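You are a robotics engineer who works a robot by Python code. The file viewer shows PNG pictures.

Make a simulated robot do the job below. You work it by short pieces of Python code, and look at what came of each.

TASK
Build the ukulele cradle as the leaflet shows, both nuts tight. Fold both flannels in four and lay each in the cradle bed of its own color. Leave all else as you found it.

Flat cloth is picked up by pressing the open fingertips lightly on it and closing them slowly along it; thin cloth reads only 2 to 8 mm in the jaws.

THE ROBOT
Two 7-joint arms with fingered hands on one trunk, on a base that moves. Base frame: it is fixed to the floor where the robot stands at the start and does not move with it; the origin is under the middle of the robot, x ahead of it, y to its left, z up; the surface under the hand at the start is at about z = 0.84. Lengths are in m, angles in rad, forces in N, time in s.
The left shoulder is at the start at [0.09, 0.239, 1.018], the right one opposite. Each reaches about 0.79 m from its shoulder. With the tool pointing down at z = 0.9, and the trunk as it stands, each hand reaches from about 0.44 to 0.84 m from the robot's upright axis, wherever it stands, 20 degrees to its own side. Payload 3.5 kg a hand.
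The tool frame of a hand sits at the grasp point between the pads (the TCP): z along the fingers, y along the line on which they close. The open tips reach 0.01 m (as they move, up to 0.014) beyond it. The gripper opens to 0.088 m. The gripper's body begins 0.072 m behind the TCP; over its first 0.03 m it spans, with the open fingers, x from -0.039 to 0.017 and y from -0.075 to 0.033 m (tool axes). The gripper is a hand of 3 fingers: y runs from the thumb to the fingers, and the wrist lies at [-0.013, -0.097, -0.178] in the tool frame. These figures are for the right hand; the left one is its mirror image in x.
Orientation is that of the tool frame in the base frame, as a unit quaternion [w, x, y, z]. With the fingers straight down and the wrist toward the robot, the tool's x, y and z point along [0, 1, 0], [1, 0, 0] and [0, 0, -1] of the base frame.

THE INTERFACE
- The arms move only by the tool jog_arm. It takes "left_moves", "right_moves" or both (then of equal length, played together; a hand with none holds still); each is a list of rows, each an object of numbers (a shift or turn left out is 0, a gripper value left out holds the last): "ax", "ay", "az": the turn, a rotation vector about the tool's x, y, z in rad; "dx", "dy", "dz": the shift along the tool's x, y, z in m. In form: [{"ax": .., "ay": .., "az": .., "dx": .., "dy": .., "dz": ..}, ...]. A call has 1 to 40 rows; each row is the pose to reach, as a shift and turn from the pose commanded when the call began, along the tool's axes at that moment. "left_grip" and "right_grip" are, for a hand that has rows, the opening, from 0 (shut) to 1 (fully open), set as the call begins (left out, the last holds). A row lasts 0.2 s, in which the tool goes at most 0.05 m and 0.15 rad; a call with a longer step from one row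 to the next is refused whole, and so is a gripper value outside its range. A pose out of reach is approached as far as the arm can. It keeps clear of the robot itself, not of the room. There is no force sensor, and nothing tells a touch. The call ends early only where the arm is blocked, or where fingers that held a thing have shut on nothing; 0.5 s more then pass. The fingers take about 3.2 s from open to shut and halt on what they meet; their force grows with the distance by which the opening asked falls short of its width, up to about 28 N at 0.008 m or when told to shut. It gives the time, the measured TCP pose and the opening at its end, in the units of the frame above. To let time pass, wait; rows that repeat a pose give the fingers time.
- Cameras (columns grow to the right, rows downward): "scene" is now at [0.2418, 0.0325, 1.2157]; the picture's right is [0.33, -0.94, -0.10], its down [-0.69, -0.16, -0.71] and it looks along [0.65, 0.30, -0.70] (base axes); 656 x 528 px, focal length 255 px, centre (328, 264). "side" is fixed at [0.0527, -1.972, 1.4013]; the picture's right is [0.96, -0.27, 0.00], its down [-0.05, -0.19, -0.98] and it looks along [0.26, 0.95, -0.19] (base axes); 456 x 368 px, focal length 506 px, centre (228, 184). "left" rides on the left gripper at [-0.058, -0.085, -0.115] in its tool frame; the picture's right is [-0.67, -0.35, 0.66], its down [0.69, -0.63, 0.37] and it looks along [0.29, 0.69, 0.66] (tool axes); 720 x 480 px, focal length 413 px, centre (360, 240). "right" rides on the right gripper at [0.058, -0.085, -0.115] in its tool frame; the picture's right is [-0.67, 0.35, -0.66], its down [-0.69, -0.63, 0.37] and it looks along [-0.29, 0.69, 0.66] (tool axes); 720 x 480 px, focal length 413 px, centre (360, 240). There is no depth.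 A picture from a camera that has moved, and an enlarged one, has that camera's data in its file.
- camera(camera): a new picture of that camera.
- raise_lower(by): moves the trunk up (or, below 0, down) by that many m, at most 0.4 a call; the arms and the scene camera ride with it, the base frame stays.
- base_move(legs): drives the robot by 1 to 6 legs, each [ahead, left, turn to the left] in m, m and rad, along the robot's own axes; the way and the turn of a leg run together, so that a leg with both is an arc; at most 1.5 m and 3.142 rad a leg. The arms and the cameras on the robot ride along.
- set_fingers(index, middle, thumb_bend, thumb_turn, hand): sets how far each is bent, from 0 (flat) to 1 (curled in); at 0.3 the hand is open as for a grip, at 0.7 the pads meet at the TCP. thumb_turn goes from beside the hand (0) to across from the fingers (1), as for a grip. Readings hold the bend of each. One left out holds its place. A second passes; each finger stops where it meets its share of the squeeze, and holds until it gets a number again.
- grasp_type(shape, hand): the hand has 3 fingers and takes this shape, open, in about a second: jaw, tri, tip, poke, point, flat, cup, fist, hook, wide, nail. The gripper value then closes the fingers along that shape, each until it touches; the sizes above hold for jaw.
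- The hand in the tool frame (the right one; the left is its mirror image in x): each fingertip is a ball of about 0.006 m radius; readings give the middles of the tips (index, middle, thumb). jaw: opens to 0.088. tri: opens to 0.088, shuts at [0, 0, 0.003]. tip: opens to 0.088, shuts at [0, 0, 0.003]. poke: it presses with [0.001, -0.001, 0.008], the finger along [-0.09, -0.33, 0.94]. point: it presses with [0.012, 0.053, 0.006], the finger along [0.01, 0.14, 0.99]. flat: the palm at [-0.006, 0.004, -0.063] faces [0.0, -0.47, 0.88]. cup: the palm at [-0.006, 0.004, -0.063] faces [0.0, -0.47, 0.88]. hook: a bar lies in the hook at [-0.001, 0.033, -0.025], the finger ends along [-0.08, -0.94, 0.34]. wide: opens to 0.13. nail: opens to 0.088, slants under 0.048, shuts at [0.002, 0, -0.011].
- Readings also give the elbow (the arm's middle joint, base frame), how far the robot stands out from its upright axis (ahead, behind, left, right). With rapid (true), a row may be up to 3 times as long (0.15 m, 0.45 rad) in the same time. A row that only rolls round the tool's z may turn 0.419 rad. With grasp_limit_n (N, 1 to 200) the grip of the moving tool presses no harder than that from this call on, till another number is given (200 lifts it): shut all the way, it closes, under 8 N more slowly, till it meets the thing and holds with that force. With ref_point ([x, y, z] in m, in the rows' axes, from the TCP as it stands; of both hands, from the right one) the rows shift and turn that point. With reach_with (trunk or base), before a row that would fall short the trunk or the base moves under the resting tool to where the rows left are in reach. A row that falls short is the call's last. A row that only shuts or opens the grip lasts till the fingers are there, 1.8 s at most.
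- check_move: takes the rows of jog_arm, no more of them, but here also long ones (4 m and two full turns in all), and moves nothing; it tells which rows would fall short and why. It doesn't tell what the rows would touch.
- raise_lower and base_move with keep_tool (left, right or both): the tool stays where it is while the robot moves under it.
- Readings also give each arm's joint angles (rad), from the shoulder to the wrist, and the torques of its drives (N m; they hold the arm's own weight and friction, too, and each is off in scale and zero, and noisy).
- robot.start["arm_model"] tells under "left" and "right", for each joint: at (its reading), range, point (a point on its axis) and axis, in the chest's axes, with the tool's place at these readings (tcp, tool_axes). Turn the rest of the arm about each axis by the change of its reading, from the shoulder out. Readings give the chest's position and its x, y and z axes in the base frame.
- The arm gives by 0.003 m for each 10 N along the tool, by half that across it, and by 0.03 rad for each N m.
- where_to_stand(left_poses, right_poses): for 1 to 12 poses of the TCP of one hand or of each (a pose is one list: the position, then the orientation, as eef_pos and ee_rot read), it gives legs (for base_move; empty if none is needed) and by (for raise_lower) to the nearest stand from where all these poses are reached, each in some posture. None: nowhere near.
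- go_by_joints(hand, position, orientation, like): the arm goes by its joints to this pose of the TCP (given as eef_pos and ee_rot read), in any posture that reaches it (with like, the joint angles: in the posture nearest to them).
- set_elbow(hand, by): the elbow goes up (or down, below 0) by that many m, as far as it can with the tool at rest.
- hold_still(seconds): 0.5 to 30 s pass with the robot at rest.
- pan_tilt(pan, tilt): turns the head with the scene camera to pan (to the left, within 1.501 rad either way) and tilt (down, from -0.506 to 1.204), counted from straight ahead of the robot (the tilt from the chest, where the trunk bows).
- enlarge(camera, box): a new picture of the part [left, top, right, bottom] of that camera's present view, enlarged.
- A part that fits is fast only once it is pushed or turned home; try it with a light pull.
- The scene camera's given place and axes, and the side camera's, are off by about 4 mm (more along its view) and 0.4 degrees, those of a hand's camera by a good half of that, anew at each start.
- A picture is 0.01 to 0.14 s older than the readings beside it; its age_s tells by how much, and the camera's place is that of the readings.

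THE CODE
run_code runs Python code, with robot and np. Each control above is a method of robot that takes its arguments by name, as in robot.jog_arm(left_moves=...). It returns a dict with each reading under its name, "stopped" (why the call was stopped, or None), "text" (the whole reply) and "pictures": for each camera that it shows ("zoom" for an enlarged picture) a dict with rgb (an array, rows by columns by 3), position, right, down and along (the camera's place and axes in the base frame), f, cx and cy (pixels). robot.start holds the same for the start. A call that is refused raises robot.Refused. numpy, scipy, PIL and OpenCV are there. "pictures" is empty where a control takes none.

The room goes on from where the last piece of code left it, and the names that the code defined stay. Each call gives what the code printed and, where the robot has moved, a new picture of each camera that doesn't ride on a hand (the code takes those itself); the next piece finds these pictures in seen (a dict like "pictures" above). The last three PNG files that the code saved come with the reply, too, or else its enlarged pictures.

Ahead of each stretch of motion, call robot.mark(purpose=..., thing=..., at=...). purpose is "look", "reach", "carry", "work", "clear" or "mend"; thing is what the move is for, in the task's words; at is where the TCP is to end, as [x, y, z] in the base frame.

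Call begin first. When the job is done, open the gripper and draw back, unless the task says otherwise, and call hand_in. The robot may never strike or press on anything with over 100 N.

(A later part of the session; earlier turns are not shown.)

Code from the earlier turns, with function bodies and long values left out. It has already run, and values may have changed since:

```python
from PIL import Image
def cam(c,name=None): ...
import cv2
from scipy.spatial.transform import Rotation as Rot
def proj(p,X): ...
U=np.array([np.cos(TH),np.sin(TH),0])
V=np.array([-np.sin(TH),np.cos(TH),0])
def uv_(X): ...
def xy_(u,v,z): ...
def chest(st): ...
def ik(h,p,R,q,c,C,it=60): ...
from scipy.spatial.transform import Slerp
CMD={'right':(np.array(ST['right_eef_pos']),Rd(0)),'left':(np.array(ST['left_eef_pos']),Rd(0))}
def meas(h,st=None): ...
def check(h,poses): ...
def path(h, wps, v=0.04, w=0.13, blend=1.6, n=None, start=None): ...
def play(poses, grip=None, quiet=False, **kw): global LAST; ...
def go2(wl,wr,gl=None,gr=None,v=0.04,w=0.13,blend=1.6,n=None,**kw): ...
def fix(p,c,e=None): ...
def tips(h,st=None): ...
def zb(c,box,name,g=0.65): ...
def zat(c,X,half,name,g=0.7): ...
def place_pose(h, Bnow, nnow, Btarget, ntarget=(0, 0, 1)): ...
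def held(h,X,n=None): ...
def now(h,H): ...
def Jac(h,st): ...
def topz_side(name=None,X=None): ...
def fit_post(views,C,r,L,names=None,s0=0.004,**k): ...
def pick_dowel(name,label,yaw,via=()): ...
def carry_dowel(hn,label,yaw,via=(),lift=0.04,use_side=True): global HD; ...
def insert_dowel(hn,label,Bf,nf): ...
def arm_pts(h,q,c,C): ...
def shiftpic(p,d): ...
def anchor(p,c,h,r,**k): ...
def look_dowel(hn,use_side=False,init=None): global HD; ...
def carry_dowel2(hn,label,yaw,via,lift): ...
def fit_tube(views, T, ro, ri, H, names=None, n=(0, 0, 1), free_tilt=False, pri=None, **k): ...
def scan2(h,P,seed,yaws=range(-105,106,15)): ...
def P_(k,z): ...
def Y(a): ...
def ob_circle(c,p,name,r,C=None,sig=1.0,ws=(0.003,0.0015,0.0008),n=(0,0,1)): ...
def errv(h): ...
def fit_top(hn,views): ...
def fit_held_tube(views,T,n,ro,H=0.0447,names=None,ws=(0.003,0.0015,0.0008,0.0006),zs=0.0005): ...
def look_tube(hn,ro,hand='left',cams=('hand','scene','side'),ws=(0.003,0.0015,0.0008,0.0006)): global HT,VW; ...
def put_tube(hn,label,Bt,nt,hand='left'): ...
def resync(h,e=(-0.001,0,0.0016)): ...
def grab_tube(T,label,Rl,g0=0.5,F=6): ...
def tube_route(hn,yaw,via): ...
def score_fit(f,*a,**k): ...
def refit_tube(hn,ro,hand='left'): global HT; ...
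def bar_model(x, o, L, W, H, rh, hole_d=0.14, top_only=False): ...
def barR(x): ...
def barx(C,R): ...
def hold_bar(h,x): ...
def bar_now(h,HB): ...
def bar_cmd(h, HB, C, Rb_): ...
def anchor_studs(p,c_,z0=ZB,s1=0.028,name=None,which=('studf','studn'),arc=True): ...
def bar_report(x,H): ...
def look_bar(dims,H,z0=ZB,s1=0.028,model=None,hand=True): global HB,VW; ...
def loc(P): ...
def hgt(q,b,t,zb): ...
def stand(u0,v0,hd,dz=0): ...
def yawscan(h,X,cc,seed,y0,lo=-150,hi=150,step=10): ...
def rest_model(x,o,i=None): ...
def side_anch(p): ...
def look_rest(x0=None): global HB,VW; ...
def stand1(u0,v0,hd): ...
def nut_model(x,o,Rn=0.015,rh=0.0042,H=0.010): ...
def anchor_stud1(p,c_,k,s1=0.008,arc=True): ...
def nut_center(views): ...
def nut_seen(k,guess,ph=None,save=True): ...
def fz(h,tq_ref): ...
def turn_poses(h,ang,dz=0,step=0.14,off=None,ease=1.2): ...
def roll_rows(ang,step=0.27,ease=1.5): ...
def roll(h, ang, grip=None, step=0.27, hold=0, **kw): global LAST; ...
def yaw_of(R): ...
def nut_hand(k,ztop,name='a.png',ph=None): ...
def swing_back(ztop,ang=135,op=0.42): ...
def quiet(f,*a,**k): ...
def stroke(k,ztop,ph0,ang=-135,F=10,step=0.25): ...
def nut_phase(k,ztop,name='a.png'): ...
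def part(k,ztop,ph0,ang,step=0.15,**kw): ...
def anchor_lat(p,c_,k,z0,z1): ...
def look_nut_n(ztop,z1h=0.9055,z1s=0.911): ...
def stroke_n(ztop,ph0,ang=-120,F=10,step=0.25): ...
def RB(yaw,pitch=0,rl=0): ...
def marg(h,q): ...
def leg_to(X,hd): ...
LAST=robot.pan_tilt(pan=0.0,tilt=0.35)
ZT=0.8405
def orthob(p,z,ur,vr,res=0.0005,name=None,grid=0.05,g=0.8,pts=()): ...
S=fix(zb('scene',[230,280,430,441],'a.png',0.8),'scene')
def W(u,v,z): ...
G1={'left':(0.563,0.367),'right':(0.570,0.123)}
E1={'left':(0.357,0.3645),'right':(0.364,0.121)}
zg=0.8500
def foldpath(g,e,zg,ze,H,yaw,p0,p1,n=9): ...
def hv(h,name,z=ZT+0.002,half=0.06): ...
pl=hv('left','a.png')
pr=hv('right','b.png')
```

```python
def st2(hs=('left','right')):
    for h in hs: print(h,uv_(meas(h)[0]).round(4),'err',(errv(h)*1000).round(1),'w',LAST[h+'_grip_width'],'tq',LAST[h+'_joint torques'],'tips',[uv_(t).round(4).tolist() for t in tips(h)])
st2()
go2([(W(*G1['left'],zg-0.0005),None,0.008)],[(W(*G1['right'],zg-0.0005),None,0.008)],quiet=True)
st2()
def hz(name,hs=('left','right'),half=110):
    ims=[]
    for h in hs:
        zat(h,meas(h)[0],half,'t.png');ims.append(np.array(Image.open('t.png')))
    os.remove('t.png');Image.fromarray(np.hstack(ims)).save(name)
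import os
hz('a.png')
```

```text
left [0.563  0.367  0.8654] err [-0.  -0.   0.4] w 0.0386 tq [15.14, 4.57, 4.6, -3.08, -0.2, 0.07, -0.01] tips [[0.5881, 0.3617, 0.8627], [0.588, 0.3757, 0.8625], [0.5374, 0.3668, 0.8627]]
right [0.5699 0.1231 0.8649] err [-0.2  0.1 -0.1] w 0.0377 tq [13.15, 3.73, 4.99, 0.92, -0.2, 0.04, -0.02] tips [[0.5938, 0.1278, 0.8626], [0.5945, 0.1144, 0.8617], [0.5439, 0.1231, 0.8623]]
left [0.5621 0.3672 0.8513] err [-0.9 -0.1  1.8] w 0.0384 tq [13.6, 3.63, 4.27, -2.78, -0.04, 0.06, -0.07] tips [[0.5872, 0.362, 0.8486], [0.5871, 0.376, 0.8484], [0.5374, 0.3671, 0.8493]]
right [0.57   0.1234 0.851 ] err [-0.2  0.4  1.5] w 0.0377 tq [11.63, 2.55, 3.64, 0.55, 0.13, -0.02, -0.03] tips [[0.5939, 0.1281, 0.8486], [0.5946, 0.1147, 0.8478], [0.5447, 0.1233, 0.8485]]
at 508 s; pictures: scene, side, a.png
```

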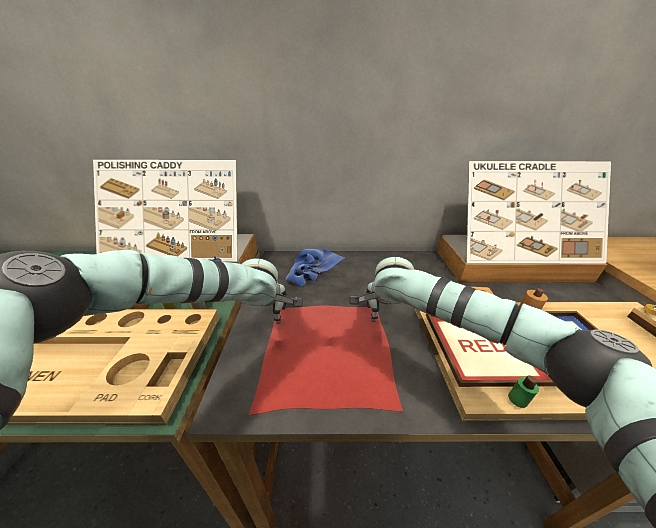

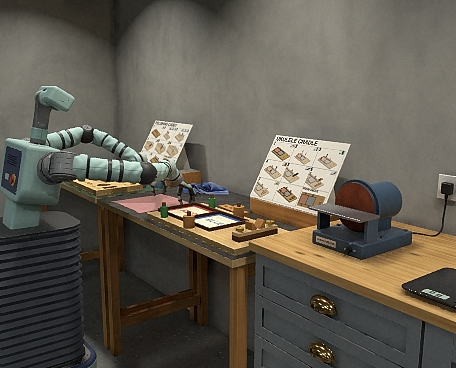

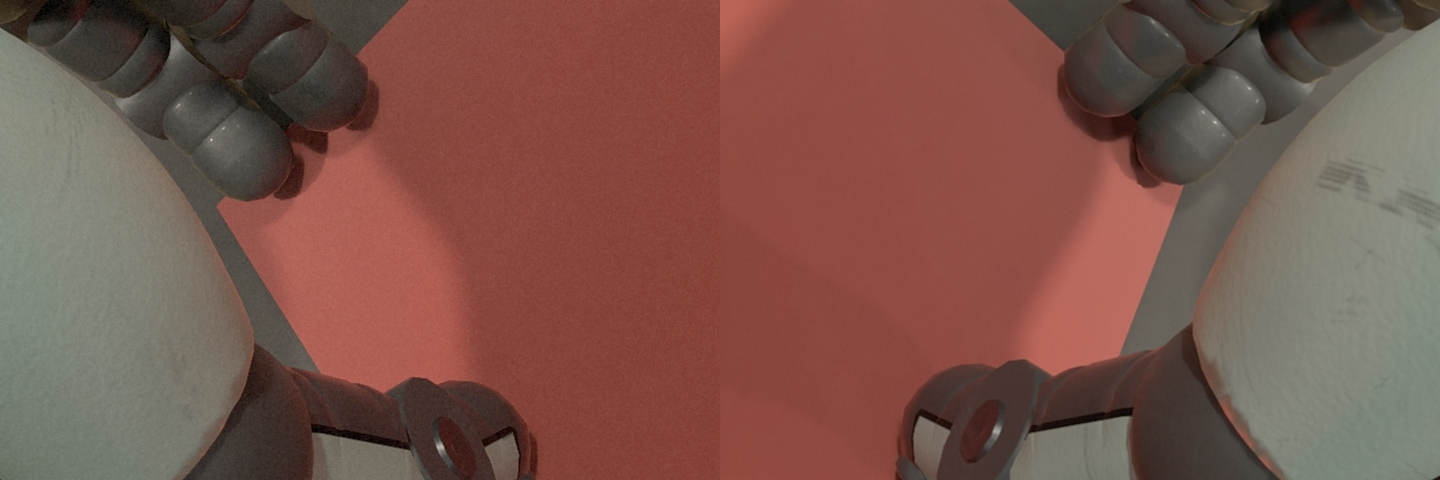

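```python
def pinch(hs,back=0.018,n=7,lim=15,hold=2,dz=0):
    P={}
    for h in hs:
        p,R=CMD[h];d=R[:,1].copy();d[2]=0;d/=np.linalg.norm(d)
        bk=back[h] if isinstance(back,dict) else back
        P[h]=[(p-d*bk*min(1,k/n)+np.array([0,0,dz])*min(1,k/n),R) for k in range(1,n+1+hold)]
    return play(P,{h:0.0 for h in hs},True,grasp_limit_n=lim)
robot.mark(purpose='work',thing='red flannel',at=W(*E1['right'],0.862).tolist())
pinch(['left','right']);st2()
hz('a.png')
zb('scene',[230,270,430,431],'b.png',0.8);None
```

```text
left [0.5436 0.3669 0.8526] err [-1.2 -0.6  3.1] w 0.0 tq [11.95, 3.86, 2.71, -1.96, 0.1, -0.14, -0.07] tips [[0.5444, 0.3604, 0.8494], [0.5466, 0.3759, 0.8477], [0.5364, 0.3669, 0.8489]]
right [0.5515 0.1239 0.8518] err [-0.8  0.6  2.3] w 0.0 tq [10.18, 3.16, 3.32, 0.41, 0.24, -0.17, -0.17] tips [[0.5531, 0.1295, 0.8484], [0.5519, 0.1142, 0.8476], [0.5434, 0.1243, 0.8476]]
at 511 s; pictures: scene, side, a.png, b.png
```

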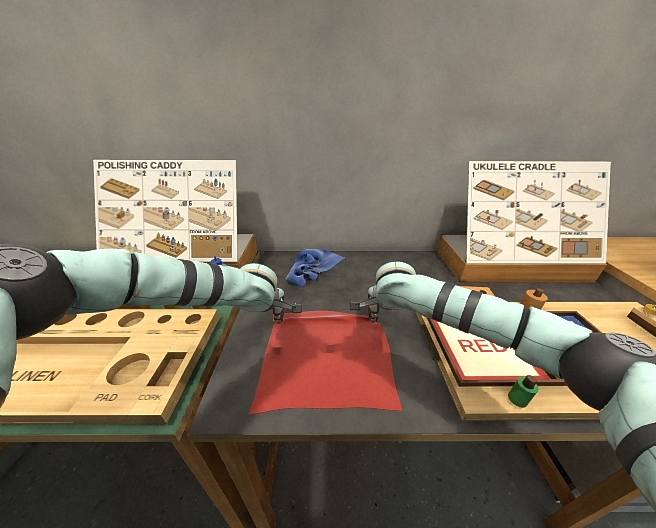

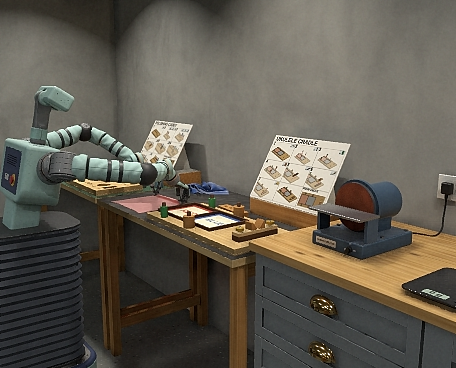

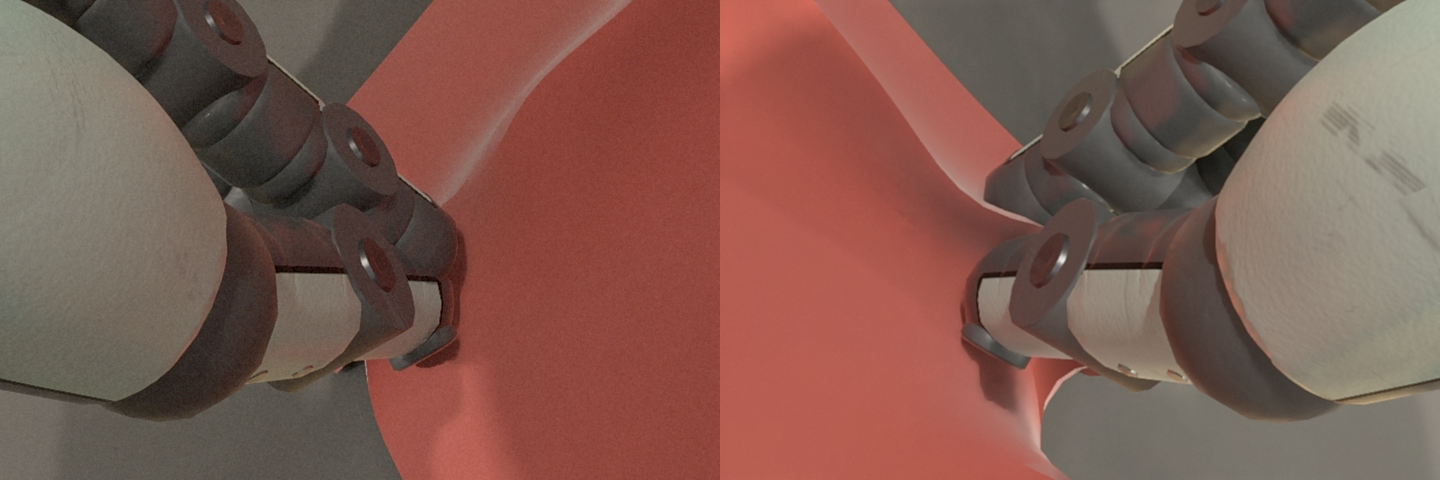

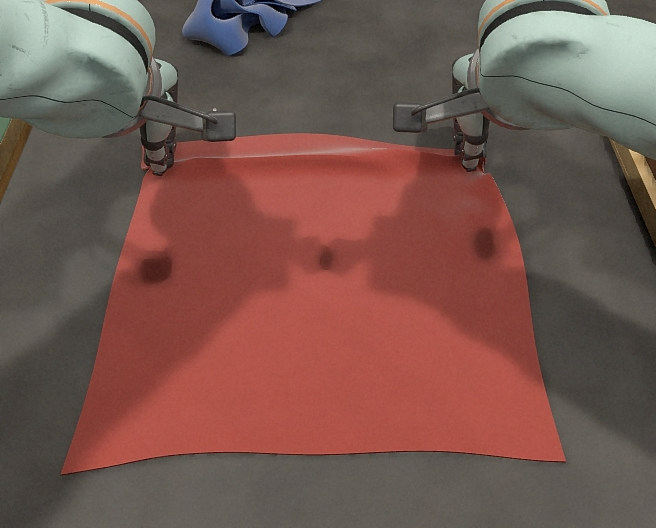

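```python
go2([(CMD['left'][0]+[0,0,0.025]-0.006*U,None,0.012)],[(CMD['right'][0]+[0,0,0.025]-0.006*U,None,0.012)],quiet=True);st2()
hz('a.png',half=170)
zb('scene',[230,260,430,421],'b.png',0.8)
zat('side',W(0.53,0.245,0.86),45,'c.png');None
```

```text
left [0.5385 0.3673 0.8749] err [-0.6  0.1  0.4] w 0.0 tq [14.19, 3.55, 4.82, -2.93, -0.23, 0.04, -0.01] tips [[0.5363, 0.3625, 0.8731], [0.5405, 0.3754, 0.8712], [0.5327, 0.3686, 0.8717]]
right [0.5463 0.124  0.8744] err [-0.1  1.  -0.1] w 0.0 tq [12.83, 3.66, 4.89, 0.57, -0.33, 0.0, 0.06] tips [[0.5479, 0.1296, 0.871], [0.5447, 0.1161, 0.8709], [0.5376, 0.124, 0.8706]]
at 513 s; pictures: scene, side, a.png, b.png, c.png
```

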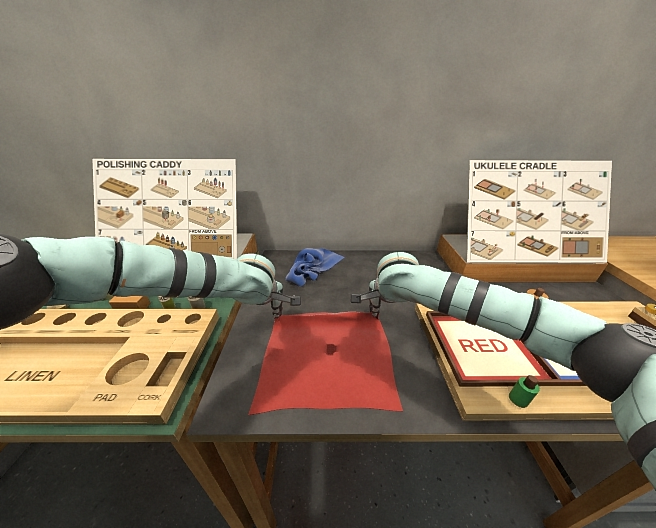

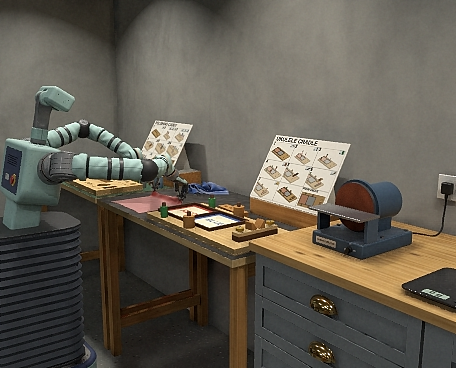

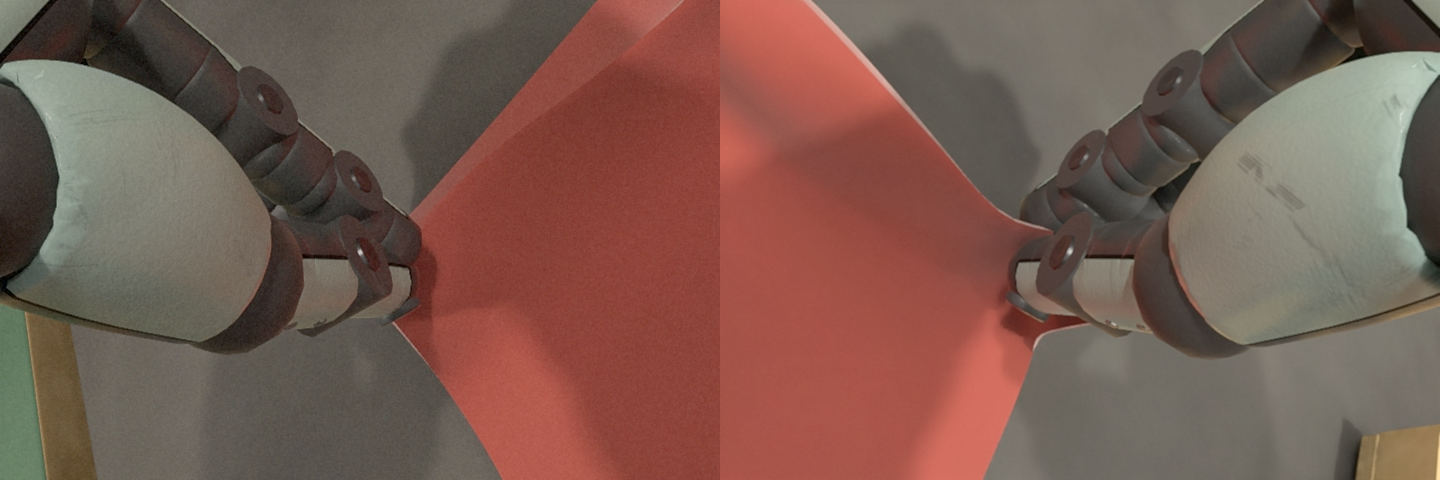

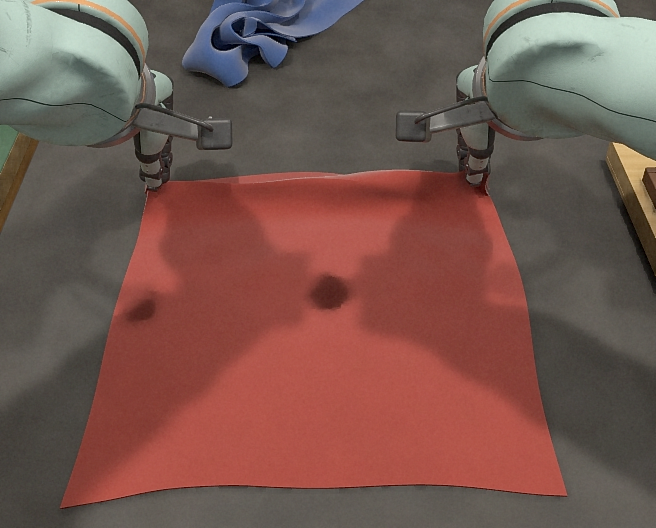

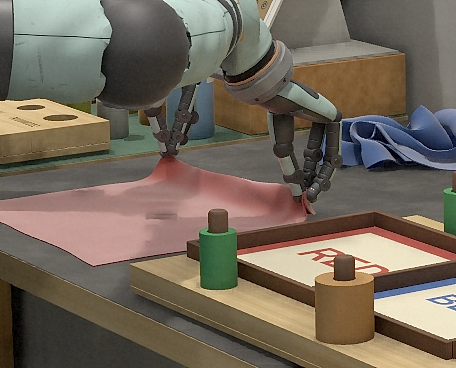

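```python
def arcw(h,e,ze,H,R1,t1=1.0,n=9,v=0.022):
    p0,R0=CMD[h];p1=W(e[0],e[1],ze);sl=Slerp([0,1],Rot.from_matrix([R0,R1]));out=[]
    for t in np.linspace(0,t1,n)[1:]:
        out.append((p0+(p1-p0)*t+np.array([0,0,H*(1-abs(2*t-1)**1.7)]),sl(t).as_matrix(),v))
    return out
wl=arcw('left',(0.375,0.3655),0.885,0.045,RB(0,20));wr=arcw('right',(0.382,0.122),0.885,0.045,RB(0,20))
go2(wl,wr,quiet=True);st2()
hz('a.png',half=240)
zb('scene',[220,280,440,457],'b.png',0.8)
zat('side',W(0.40,0.245,0.87),45,'c.png');None
```

```text
left [0.3745 0.3655 0.8847] err [-0.4 -0.1 -0.3] w 0.0 tq [10.68, 2.04, 4.29, -0.8, -0.4, -0.29, 0.03] tips [[0.373, 0.3607, 0.8824], [0.3776, 0.3736, 0.8818], [0.3701, 0.3668, 0.8798]]
right [0.382  0.1224 0.8851] err [-0.1  0.4  0.1] w 0.0 tq [9.51, 3.76, 4.61, 1.06, -0.5, -0.22, -0.02] tips [[0.3842, 0.1279, 0.8827], [0.3817, 0.1145, 0.8813], [0.3761, 0.1236, 0.8786]]
at 516 s; pictures: scene, side, a.png, b.png, c.png
```

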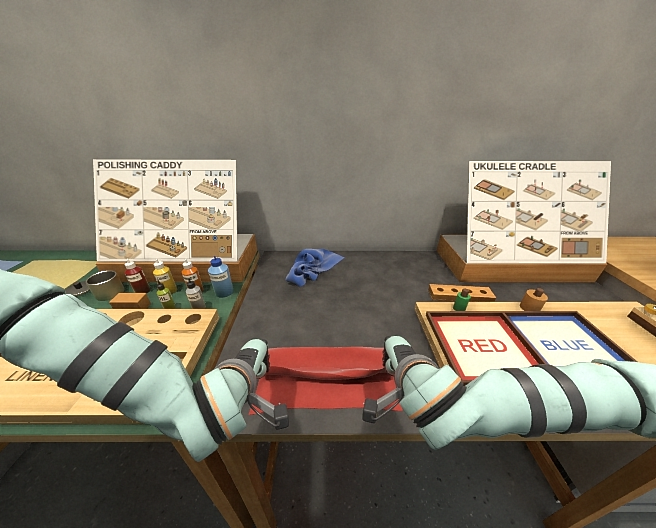

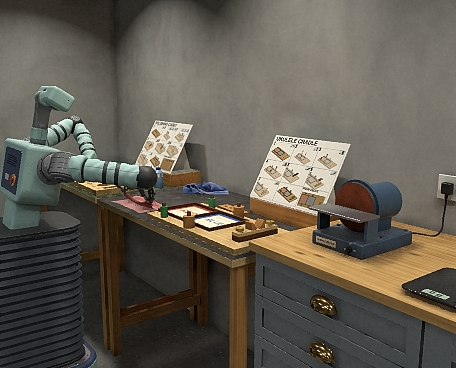

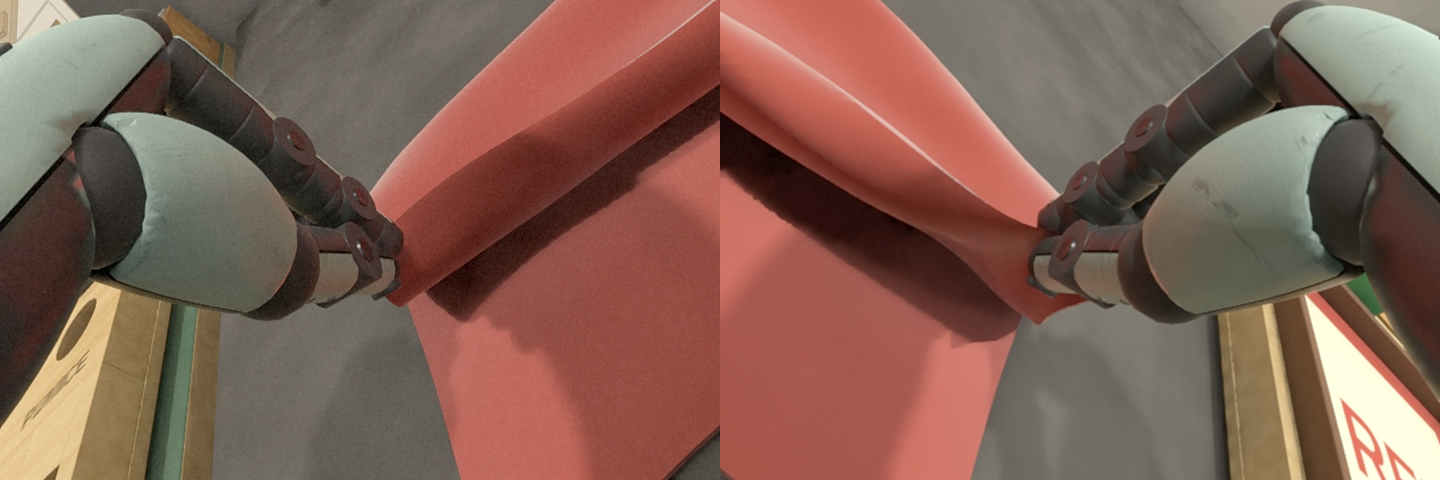

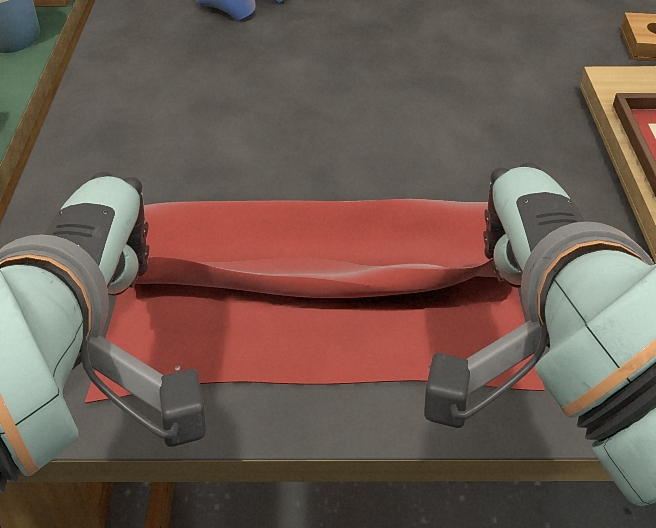

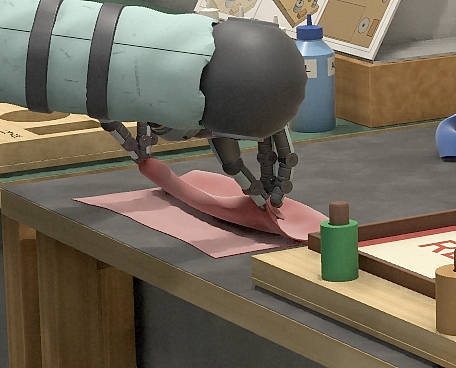

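```python
S=fix(zb('scene',[220,280,440,457],'t.png',0.8),'scene');os.remove('t.png')
orthob(S,ZT+0.007,(0.27,0.55),(0.05,0.45),name='a.png')
pl=hv('left','b.png',z=ZT+0.007,half=0.12);pr=hv('right','c.png',z=ZT+0.007,half=0.12)
```

```text
at 516 s; pictures: a.png, b.png, c.png
```

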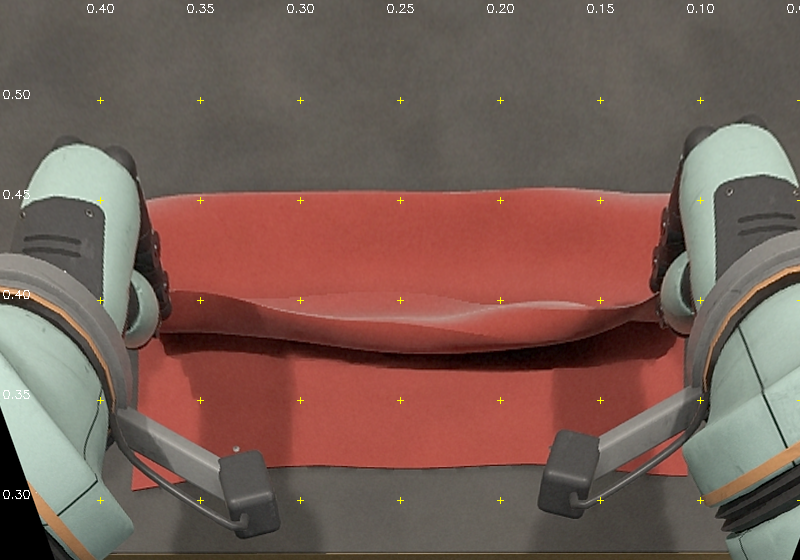

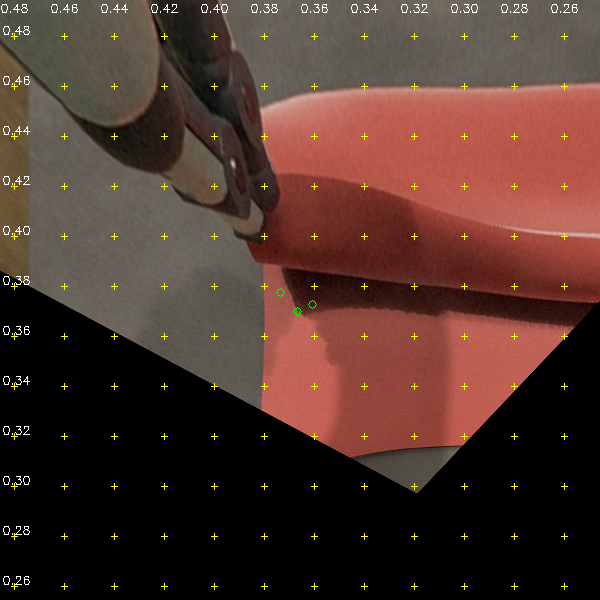

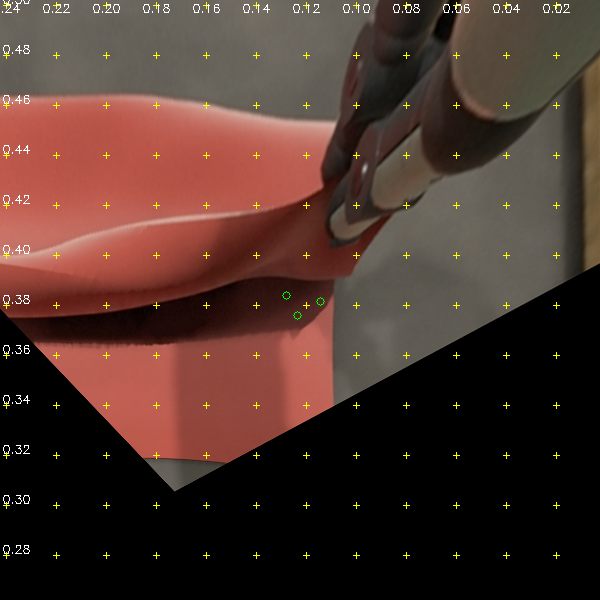

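```python
go2([(W(0.361,0.3655,0.864),None,0.012)],[(W(0.366,0.122,0.864),None,0.012)],quiet=True)
robot.mark(purpose='clear',thing='red flannel',at=W(0.31,0.122,0.90).tolist())
go2([(CMD['left'][0]-0.008*U,RB(0,14))],[(CMD['right'][0]-0.008*U,RB(0,14))],gl=0.3,gr=0.3,n=6,quiet=True);st2()
hz('a.png',half=240)
zb('scene',[220,280,440,457],'b.png',0.8)
zat('side',W(0.40,0.245,0.87),45,'c.png');None
```

```text
left [0.3527 0.3658 0.8643] err [-0.4  0.2  0.3] w 0.0238 tq [10.79, 2.79, 4.31, -0.15, -0.31, -0.23, 0.0] tips [[0.3718, 0.3606, 0.8657], [0.372, 0.3754, 0.8656], [0.3346, 0.3661, 0.8555]]
right [0.3572 0.1224 0.8637] err [-0.9  0.  -0.3] w 0.0269 tq [9.23, 3.6, 4.48, 1.28, -0.44, -0.25, 0.02] tips [[0.3772, 0.1272, 0.8641], [0.3761, 0.1131, 0.8652], [0.3387, 0.1228, 0.8569]]
at 519 s; pictures: scene, side, a.png, b.png, c.png
```

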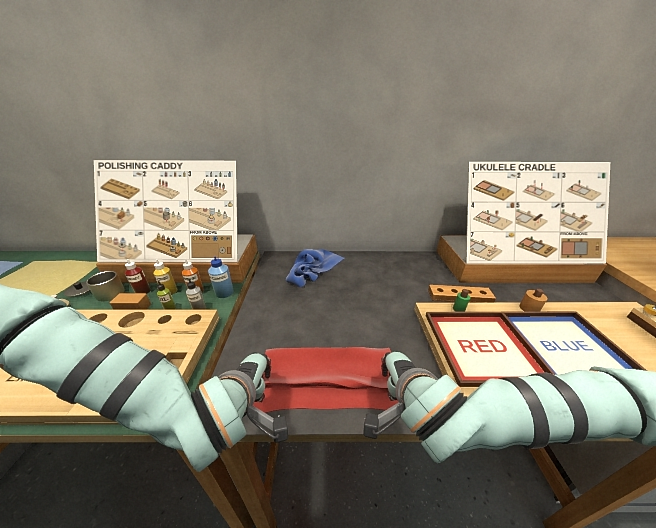

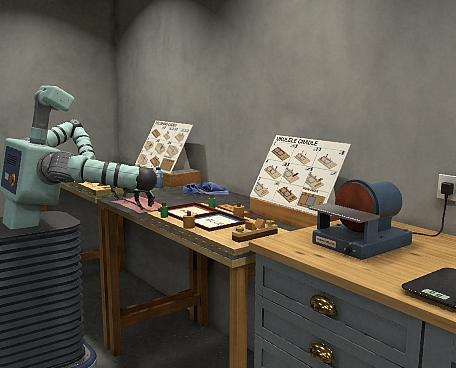

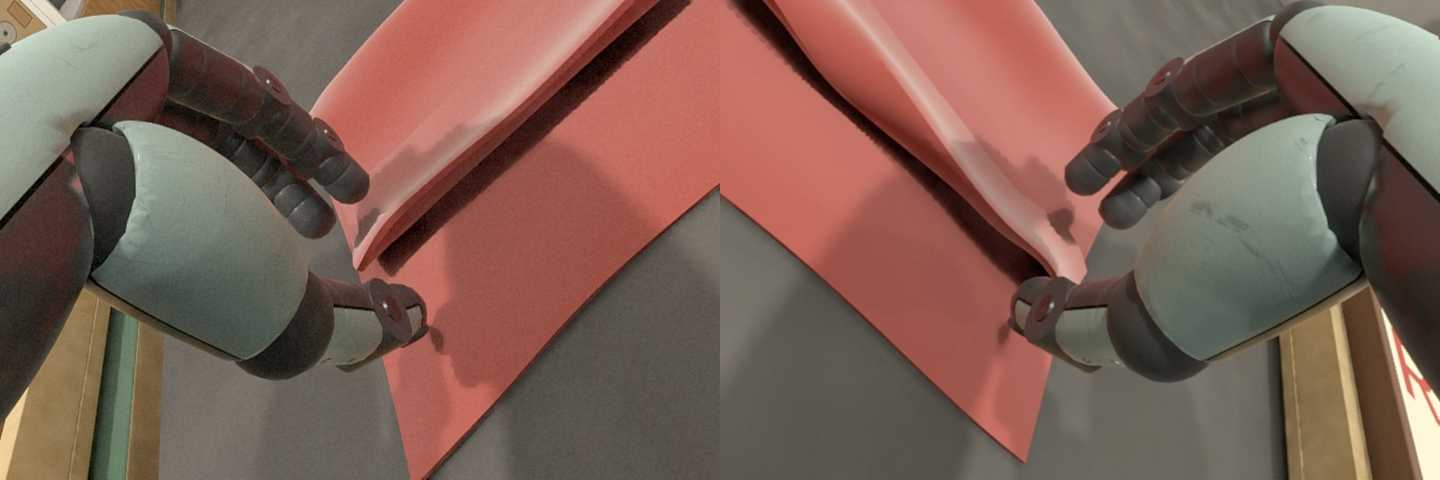

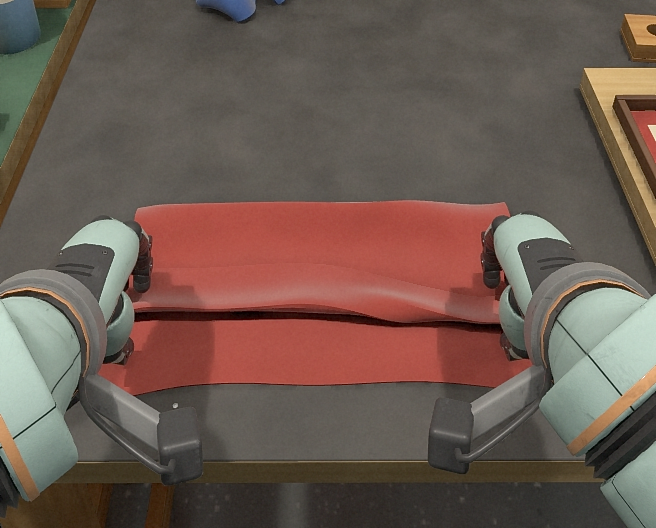

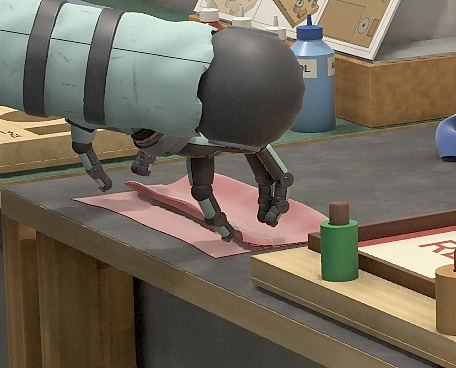

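```python
S=fix(zb('scene',[255,335,405,420],'a.png',0.8),'scene')
ims=[]
for h,v in (('left',0.37),('right',0.12)):
    zat(h,W(0.375,v,0.848),100,'t.png',0.8);ims.append(np.array(Image.open('t.png')))
Image.fromarray(np.hstack(ims)).save('b.png');os.remove('t.png')
zat('side',W(0.39,0.14,0.85),18,'c.png');None
```

```text
at 519 s; pictures: a.png, b.png, c.png
```

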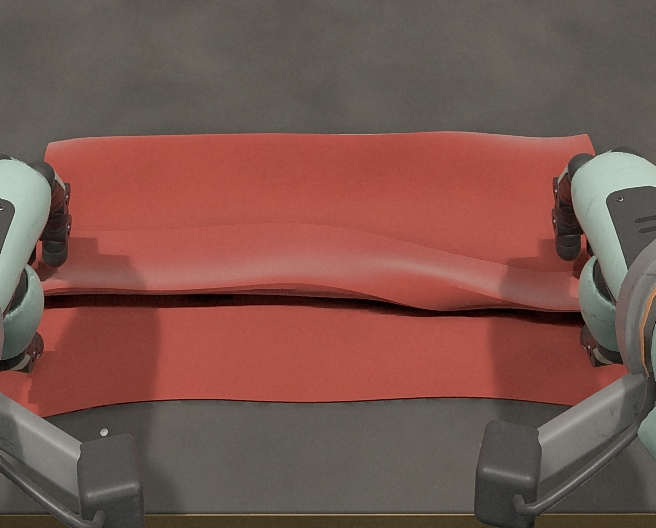

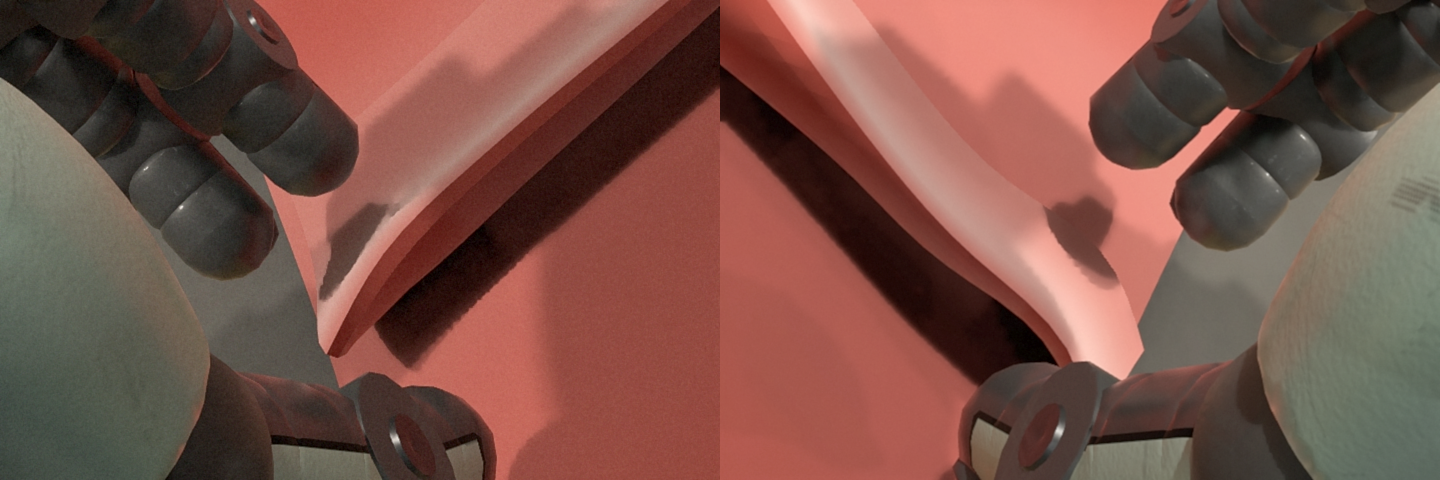

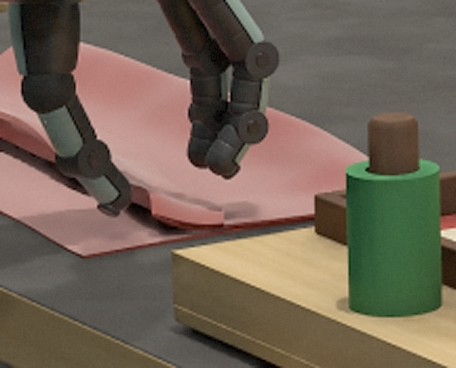

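```python
def tcp_for(h,X,R,which='fingers'):
    ft=np.array(LAST[h+'_fingertips']);f=ft[:2].mean(0) if which=='fingers' else ft[2]
    return np.array(X)-R@f
robot.mark(purpose='mend',thing='red flannel',at=W(0.30,0.153,0.855).tolist())
Rs=RB(0,-12);zb_=0.8517
SW={'left':(0.408,0.338),'right':(0.398,0.151)}
wp={}
for h in SW:
    u,v=SW[h];p=tcp_for(h,W(u,v,zb_),Rs)
    wp[h]=[(CMD[h][0]+[0,0,0.008]+0.01*U,RB(0,4),0.02),(p+[0,0,0.012]+0.004*U,Rs,0.02),(p,None,0.01),(p-0.045*U,None,0.01)]
    print(check(h,path(h,wp[h]+[(p-0.10*U,None)])))
go2(wp['left'],wp['right'],quiet=True);st2()
hz('a.png',half=240)
zb('scene',[220,280,440,457],'b.png',0.8)
zat('side',W(0.40,0.245,0.87),45,'c.png');None
```

```text
every row is in reach
left fingertips at the last pose, as now bent (base frame): [[0.166, 0.421, 0.852], [0.16, 0.434, 0.852], [0.128, 0.412, 0.86]]
every row is in reach
right fingertips at the last pose, as now bent (base frame): [[0.219, 0.257, 0.851], [0.224, 0.244, 0.852], [0.186, 0.238, 0.861]]
left [0.3451 0.3364 0.8585] err [-0.3  0.5 -0.4] w 0.0238 tq [11.52, 2.3, 4.91, -1.83, -0.13, -0.01, -0.04] tips [[0.3628, 0.3311, 0.8513], [0.363, 0.3459, 0.8512], [0.325, 0.3367, 0.8586]]
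right [0.3347 0.1545 0.8595] err [-0.8  1.   0.2] w 0.0269 tq [9.64, 2.93, 4.71, 0.9, -0.31, -0.05, -0.03] tips [[0.3528, 0.1593, 0.8511], [0.3523, 0.1452, 0.8526], [0.3151, 0.155, 0.8615]]
at 521 s; pictures: scene, side, a.png, b.png, c.png
```

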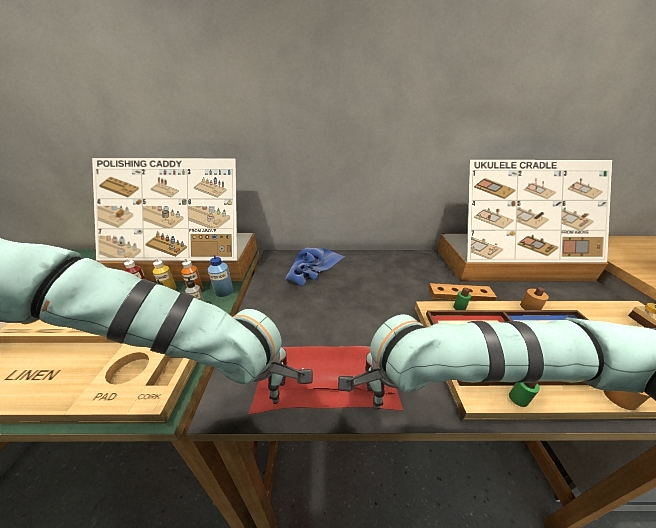

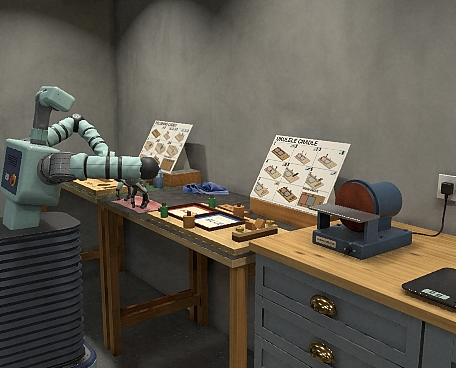

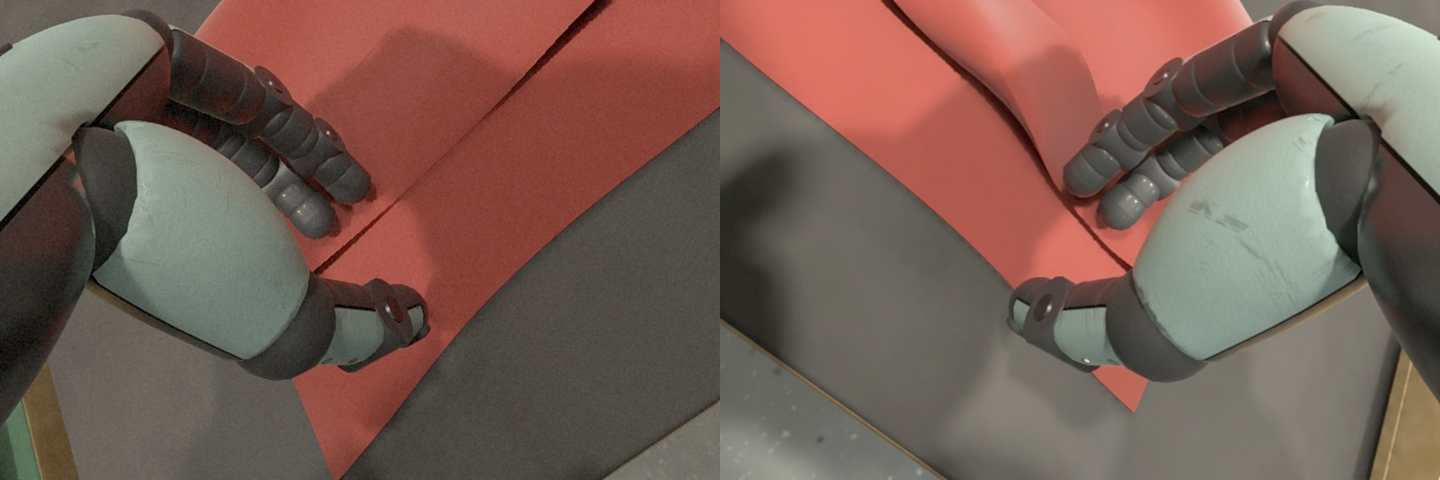

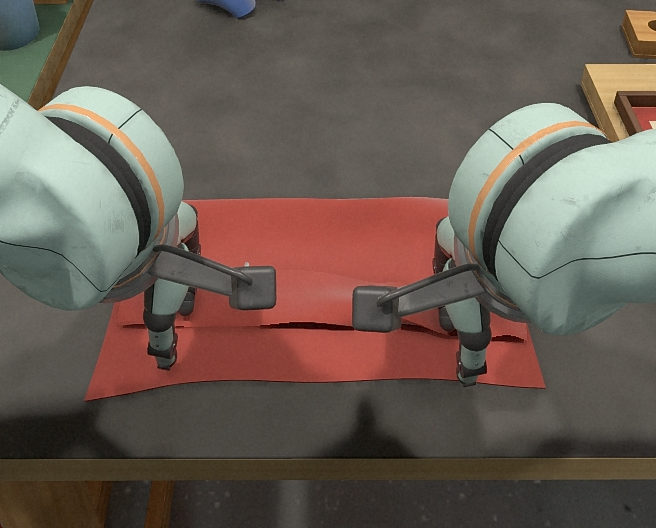

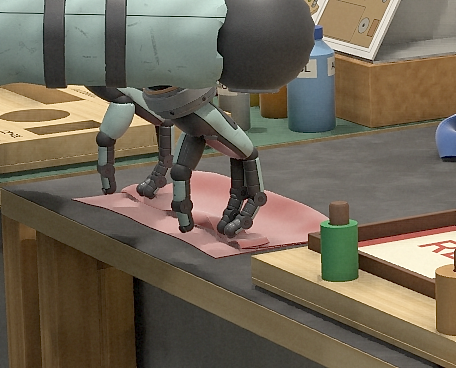

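```python
wl=[(CMD['left'][0]+[0,0,0.008],None,0.01),(W(0.393,0.370,0.872),RB(0,2),0.025)]
wr=[(CMD['right'][0]+[0,0,0.008],None,0.01),(W(0.385,0.120,0.872),RB(0,2),0.025)]
go2(wl,wr,gl=0.15,gr=0.15,quiet=True);st2()
def enh(raw,s=1.0):
    a=raw.astype(float);g=cv2.GaussianBlur(a.sum(-1),(0,0),s);m=cv2.GaussianBlur(g,(0,0),14)
    d=(g-m)/(m+10)
    return np.clip(a*0.5+ (70+900*d)[...,None]*np.array([1,1,1.]),0,255).astype(np.uint8)
def hv2(h,c,z,half=0.05,px=600,e=True,zoomit=True):
    X=W(c[0],c[1],z)
    if zoomit:
        p0=fix(cam(h),h);d=np.linalg.norm(X-p0['position']);p=fix(zat(h,X,min(355,max(60,1.7*half*413/d)),'t.png'),h);os.remove('t.png')
    else: p=fix(cam(h),h)
    res=2*half/px
    raw=orthob(p,z,(c[0]-half,c[0]+half),(c[1]-half,c[1]+half),res=res,grid=0)
    q=dict(p)
    im=np.ascontiguousarray(enh(raw,1.5) if e else (255*(raw/255.)**0.8).astype(np.uint8));grid=0.01 if half<=0.04 else 0.02
    for x in np.arange(np.ceil((c[0]-half)/grid)*grid,c[0]+half,grid):
        r=int(round((c[0]+half-x)/res));cv2.putText(im,'%.2f'%x,(2,r-2),0,0.4,(255,255,0),1)
        for y in np.arange(np.ceil((c[1]-half)/grid)*grid,c[1]+half,grid):
            cc_=int(round((c[1]+half-y)/res));cv2.drawMarker(im,(cc_,r),(255,255,0),cv2.MARKER_CROSS,7,1);cv2.putText(im,'%.2f'%y,(cc_-14,12),0,0.4,(255,255,0),1)
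    for t in tips(h):
        a=uv_(t);cv2.circle(im,(int(round((c[1]+half-a[1])/res)),int(round((c[0]+half-a[0])/res))),4,(0,255,0),1)
    return im
Image.fromarray(np.hstack([hv2('left',(0.37,0.35),0.846),hv2('right',(0.37,0.14),0.846)])).save('a.png')
hz('b.png',half=240)
S=fix(zb('scene',[240,330,420,420],'t.png',0.8),'scene');os.remove('t.png')
Image.fromarray(enh(orthob(S,0.846,(0.29,0.48),(0.07,0.42),res=0.0004,grid=0))).save('c.png')
```

```text
left [0.3923 0.3708 0.8717] err [-1.   0.5 -0.3] w 0.0142 tq [11.9, 2.96, 4.81, -1.26, -0.3, -0.17, -0.04] tips [[0.4058, 0.3655, 0.8688], [0.4041, 0.3795, 0.869], [0.3797, 0.3712, 0.869]]
right [0.3844 0.1211 0.8717] err [-0.9  0.8 -0.3] w 0.0144 tq [9.76, 2.95, 4.6, 0.81, -0.42, -0.2, 0.1] tips [[0.3966, 0.1268, 0.8692], [0.3963, 0.112, 0.8695], [0.3722, 0.1208, 0.8699]]
at 523 s; pictures: scene, side, a.png, b.png, c.png
```

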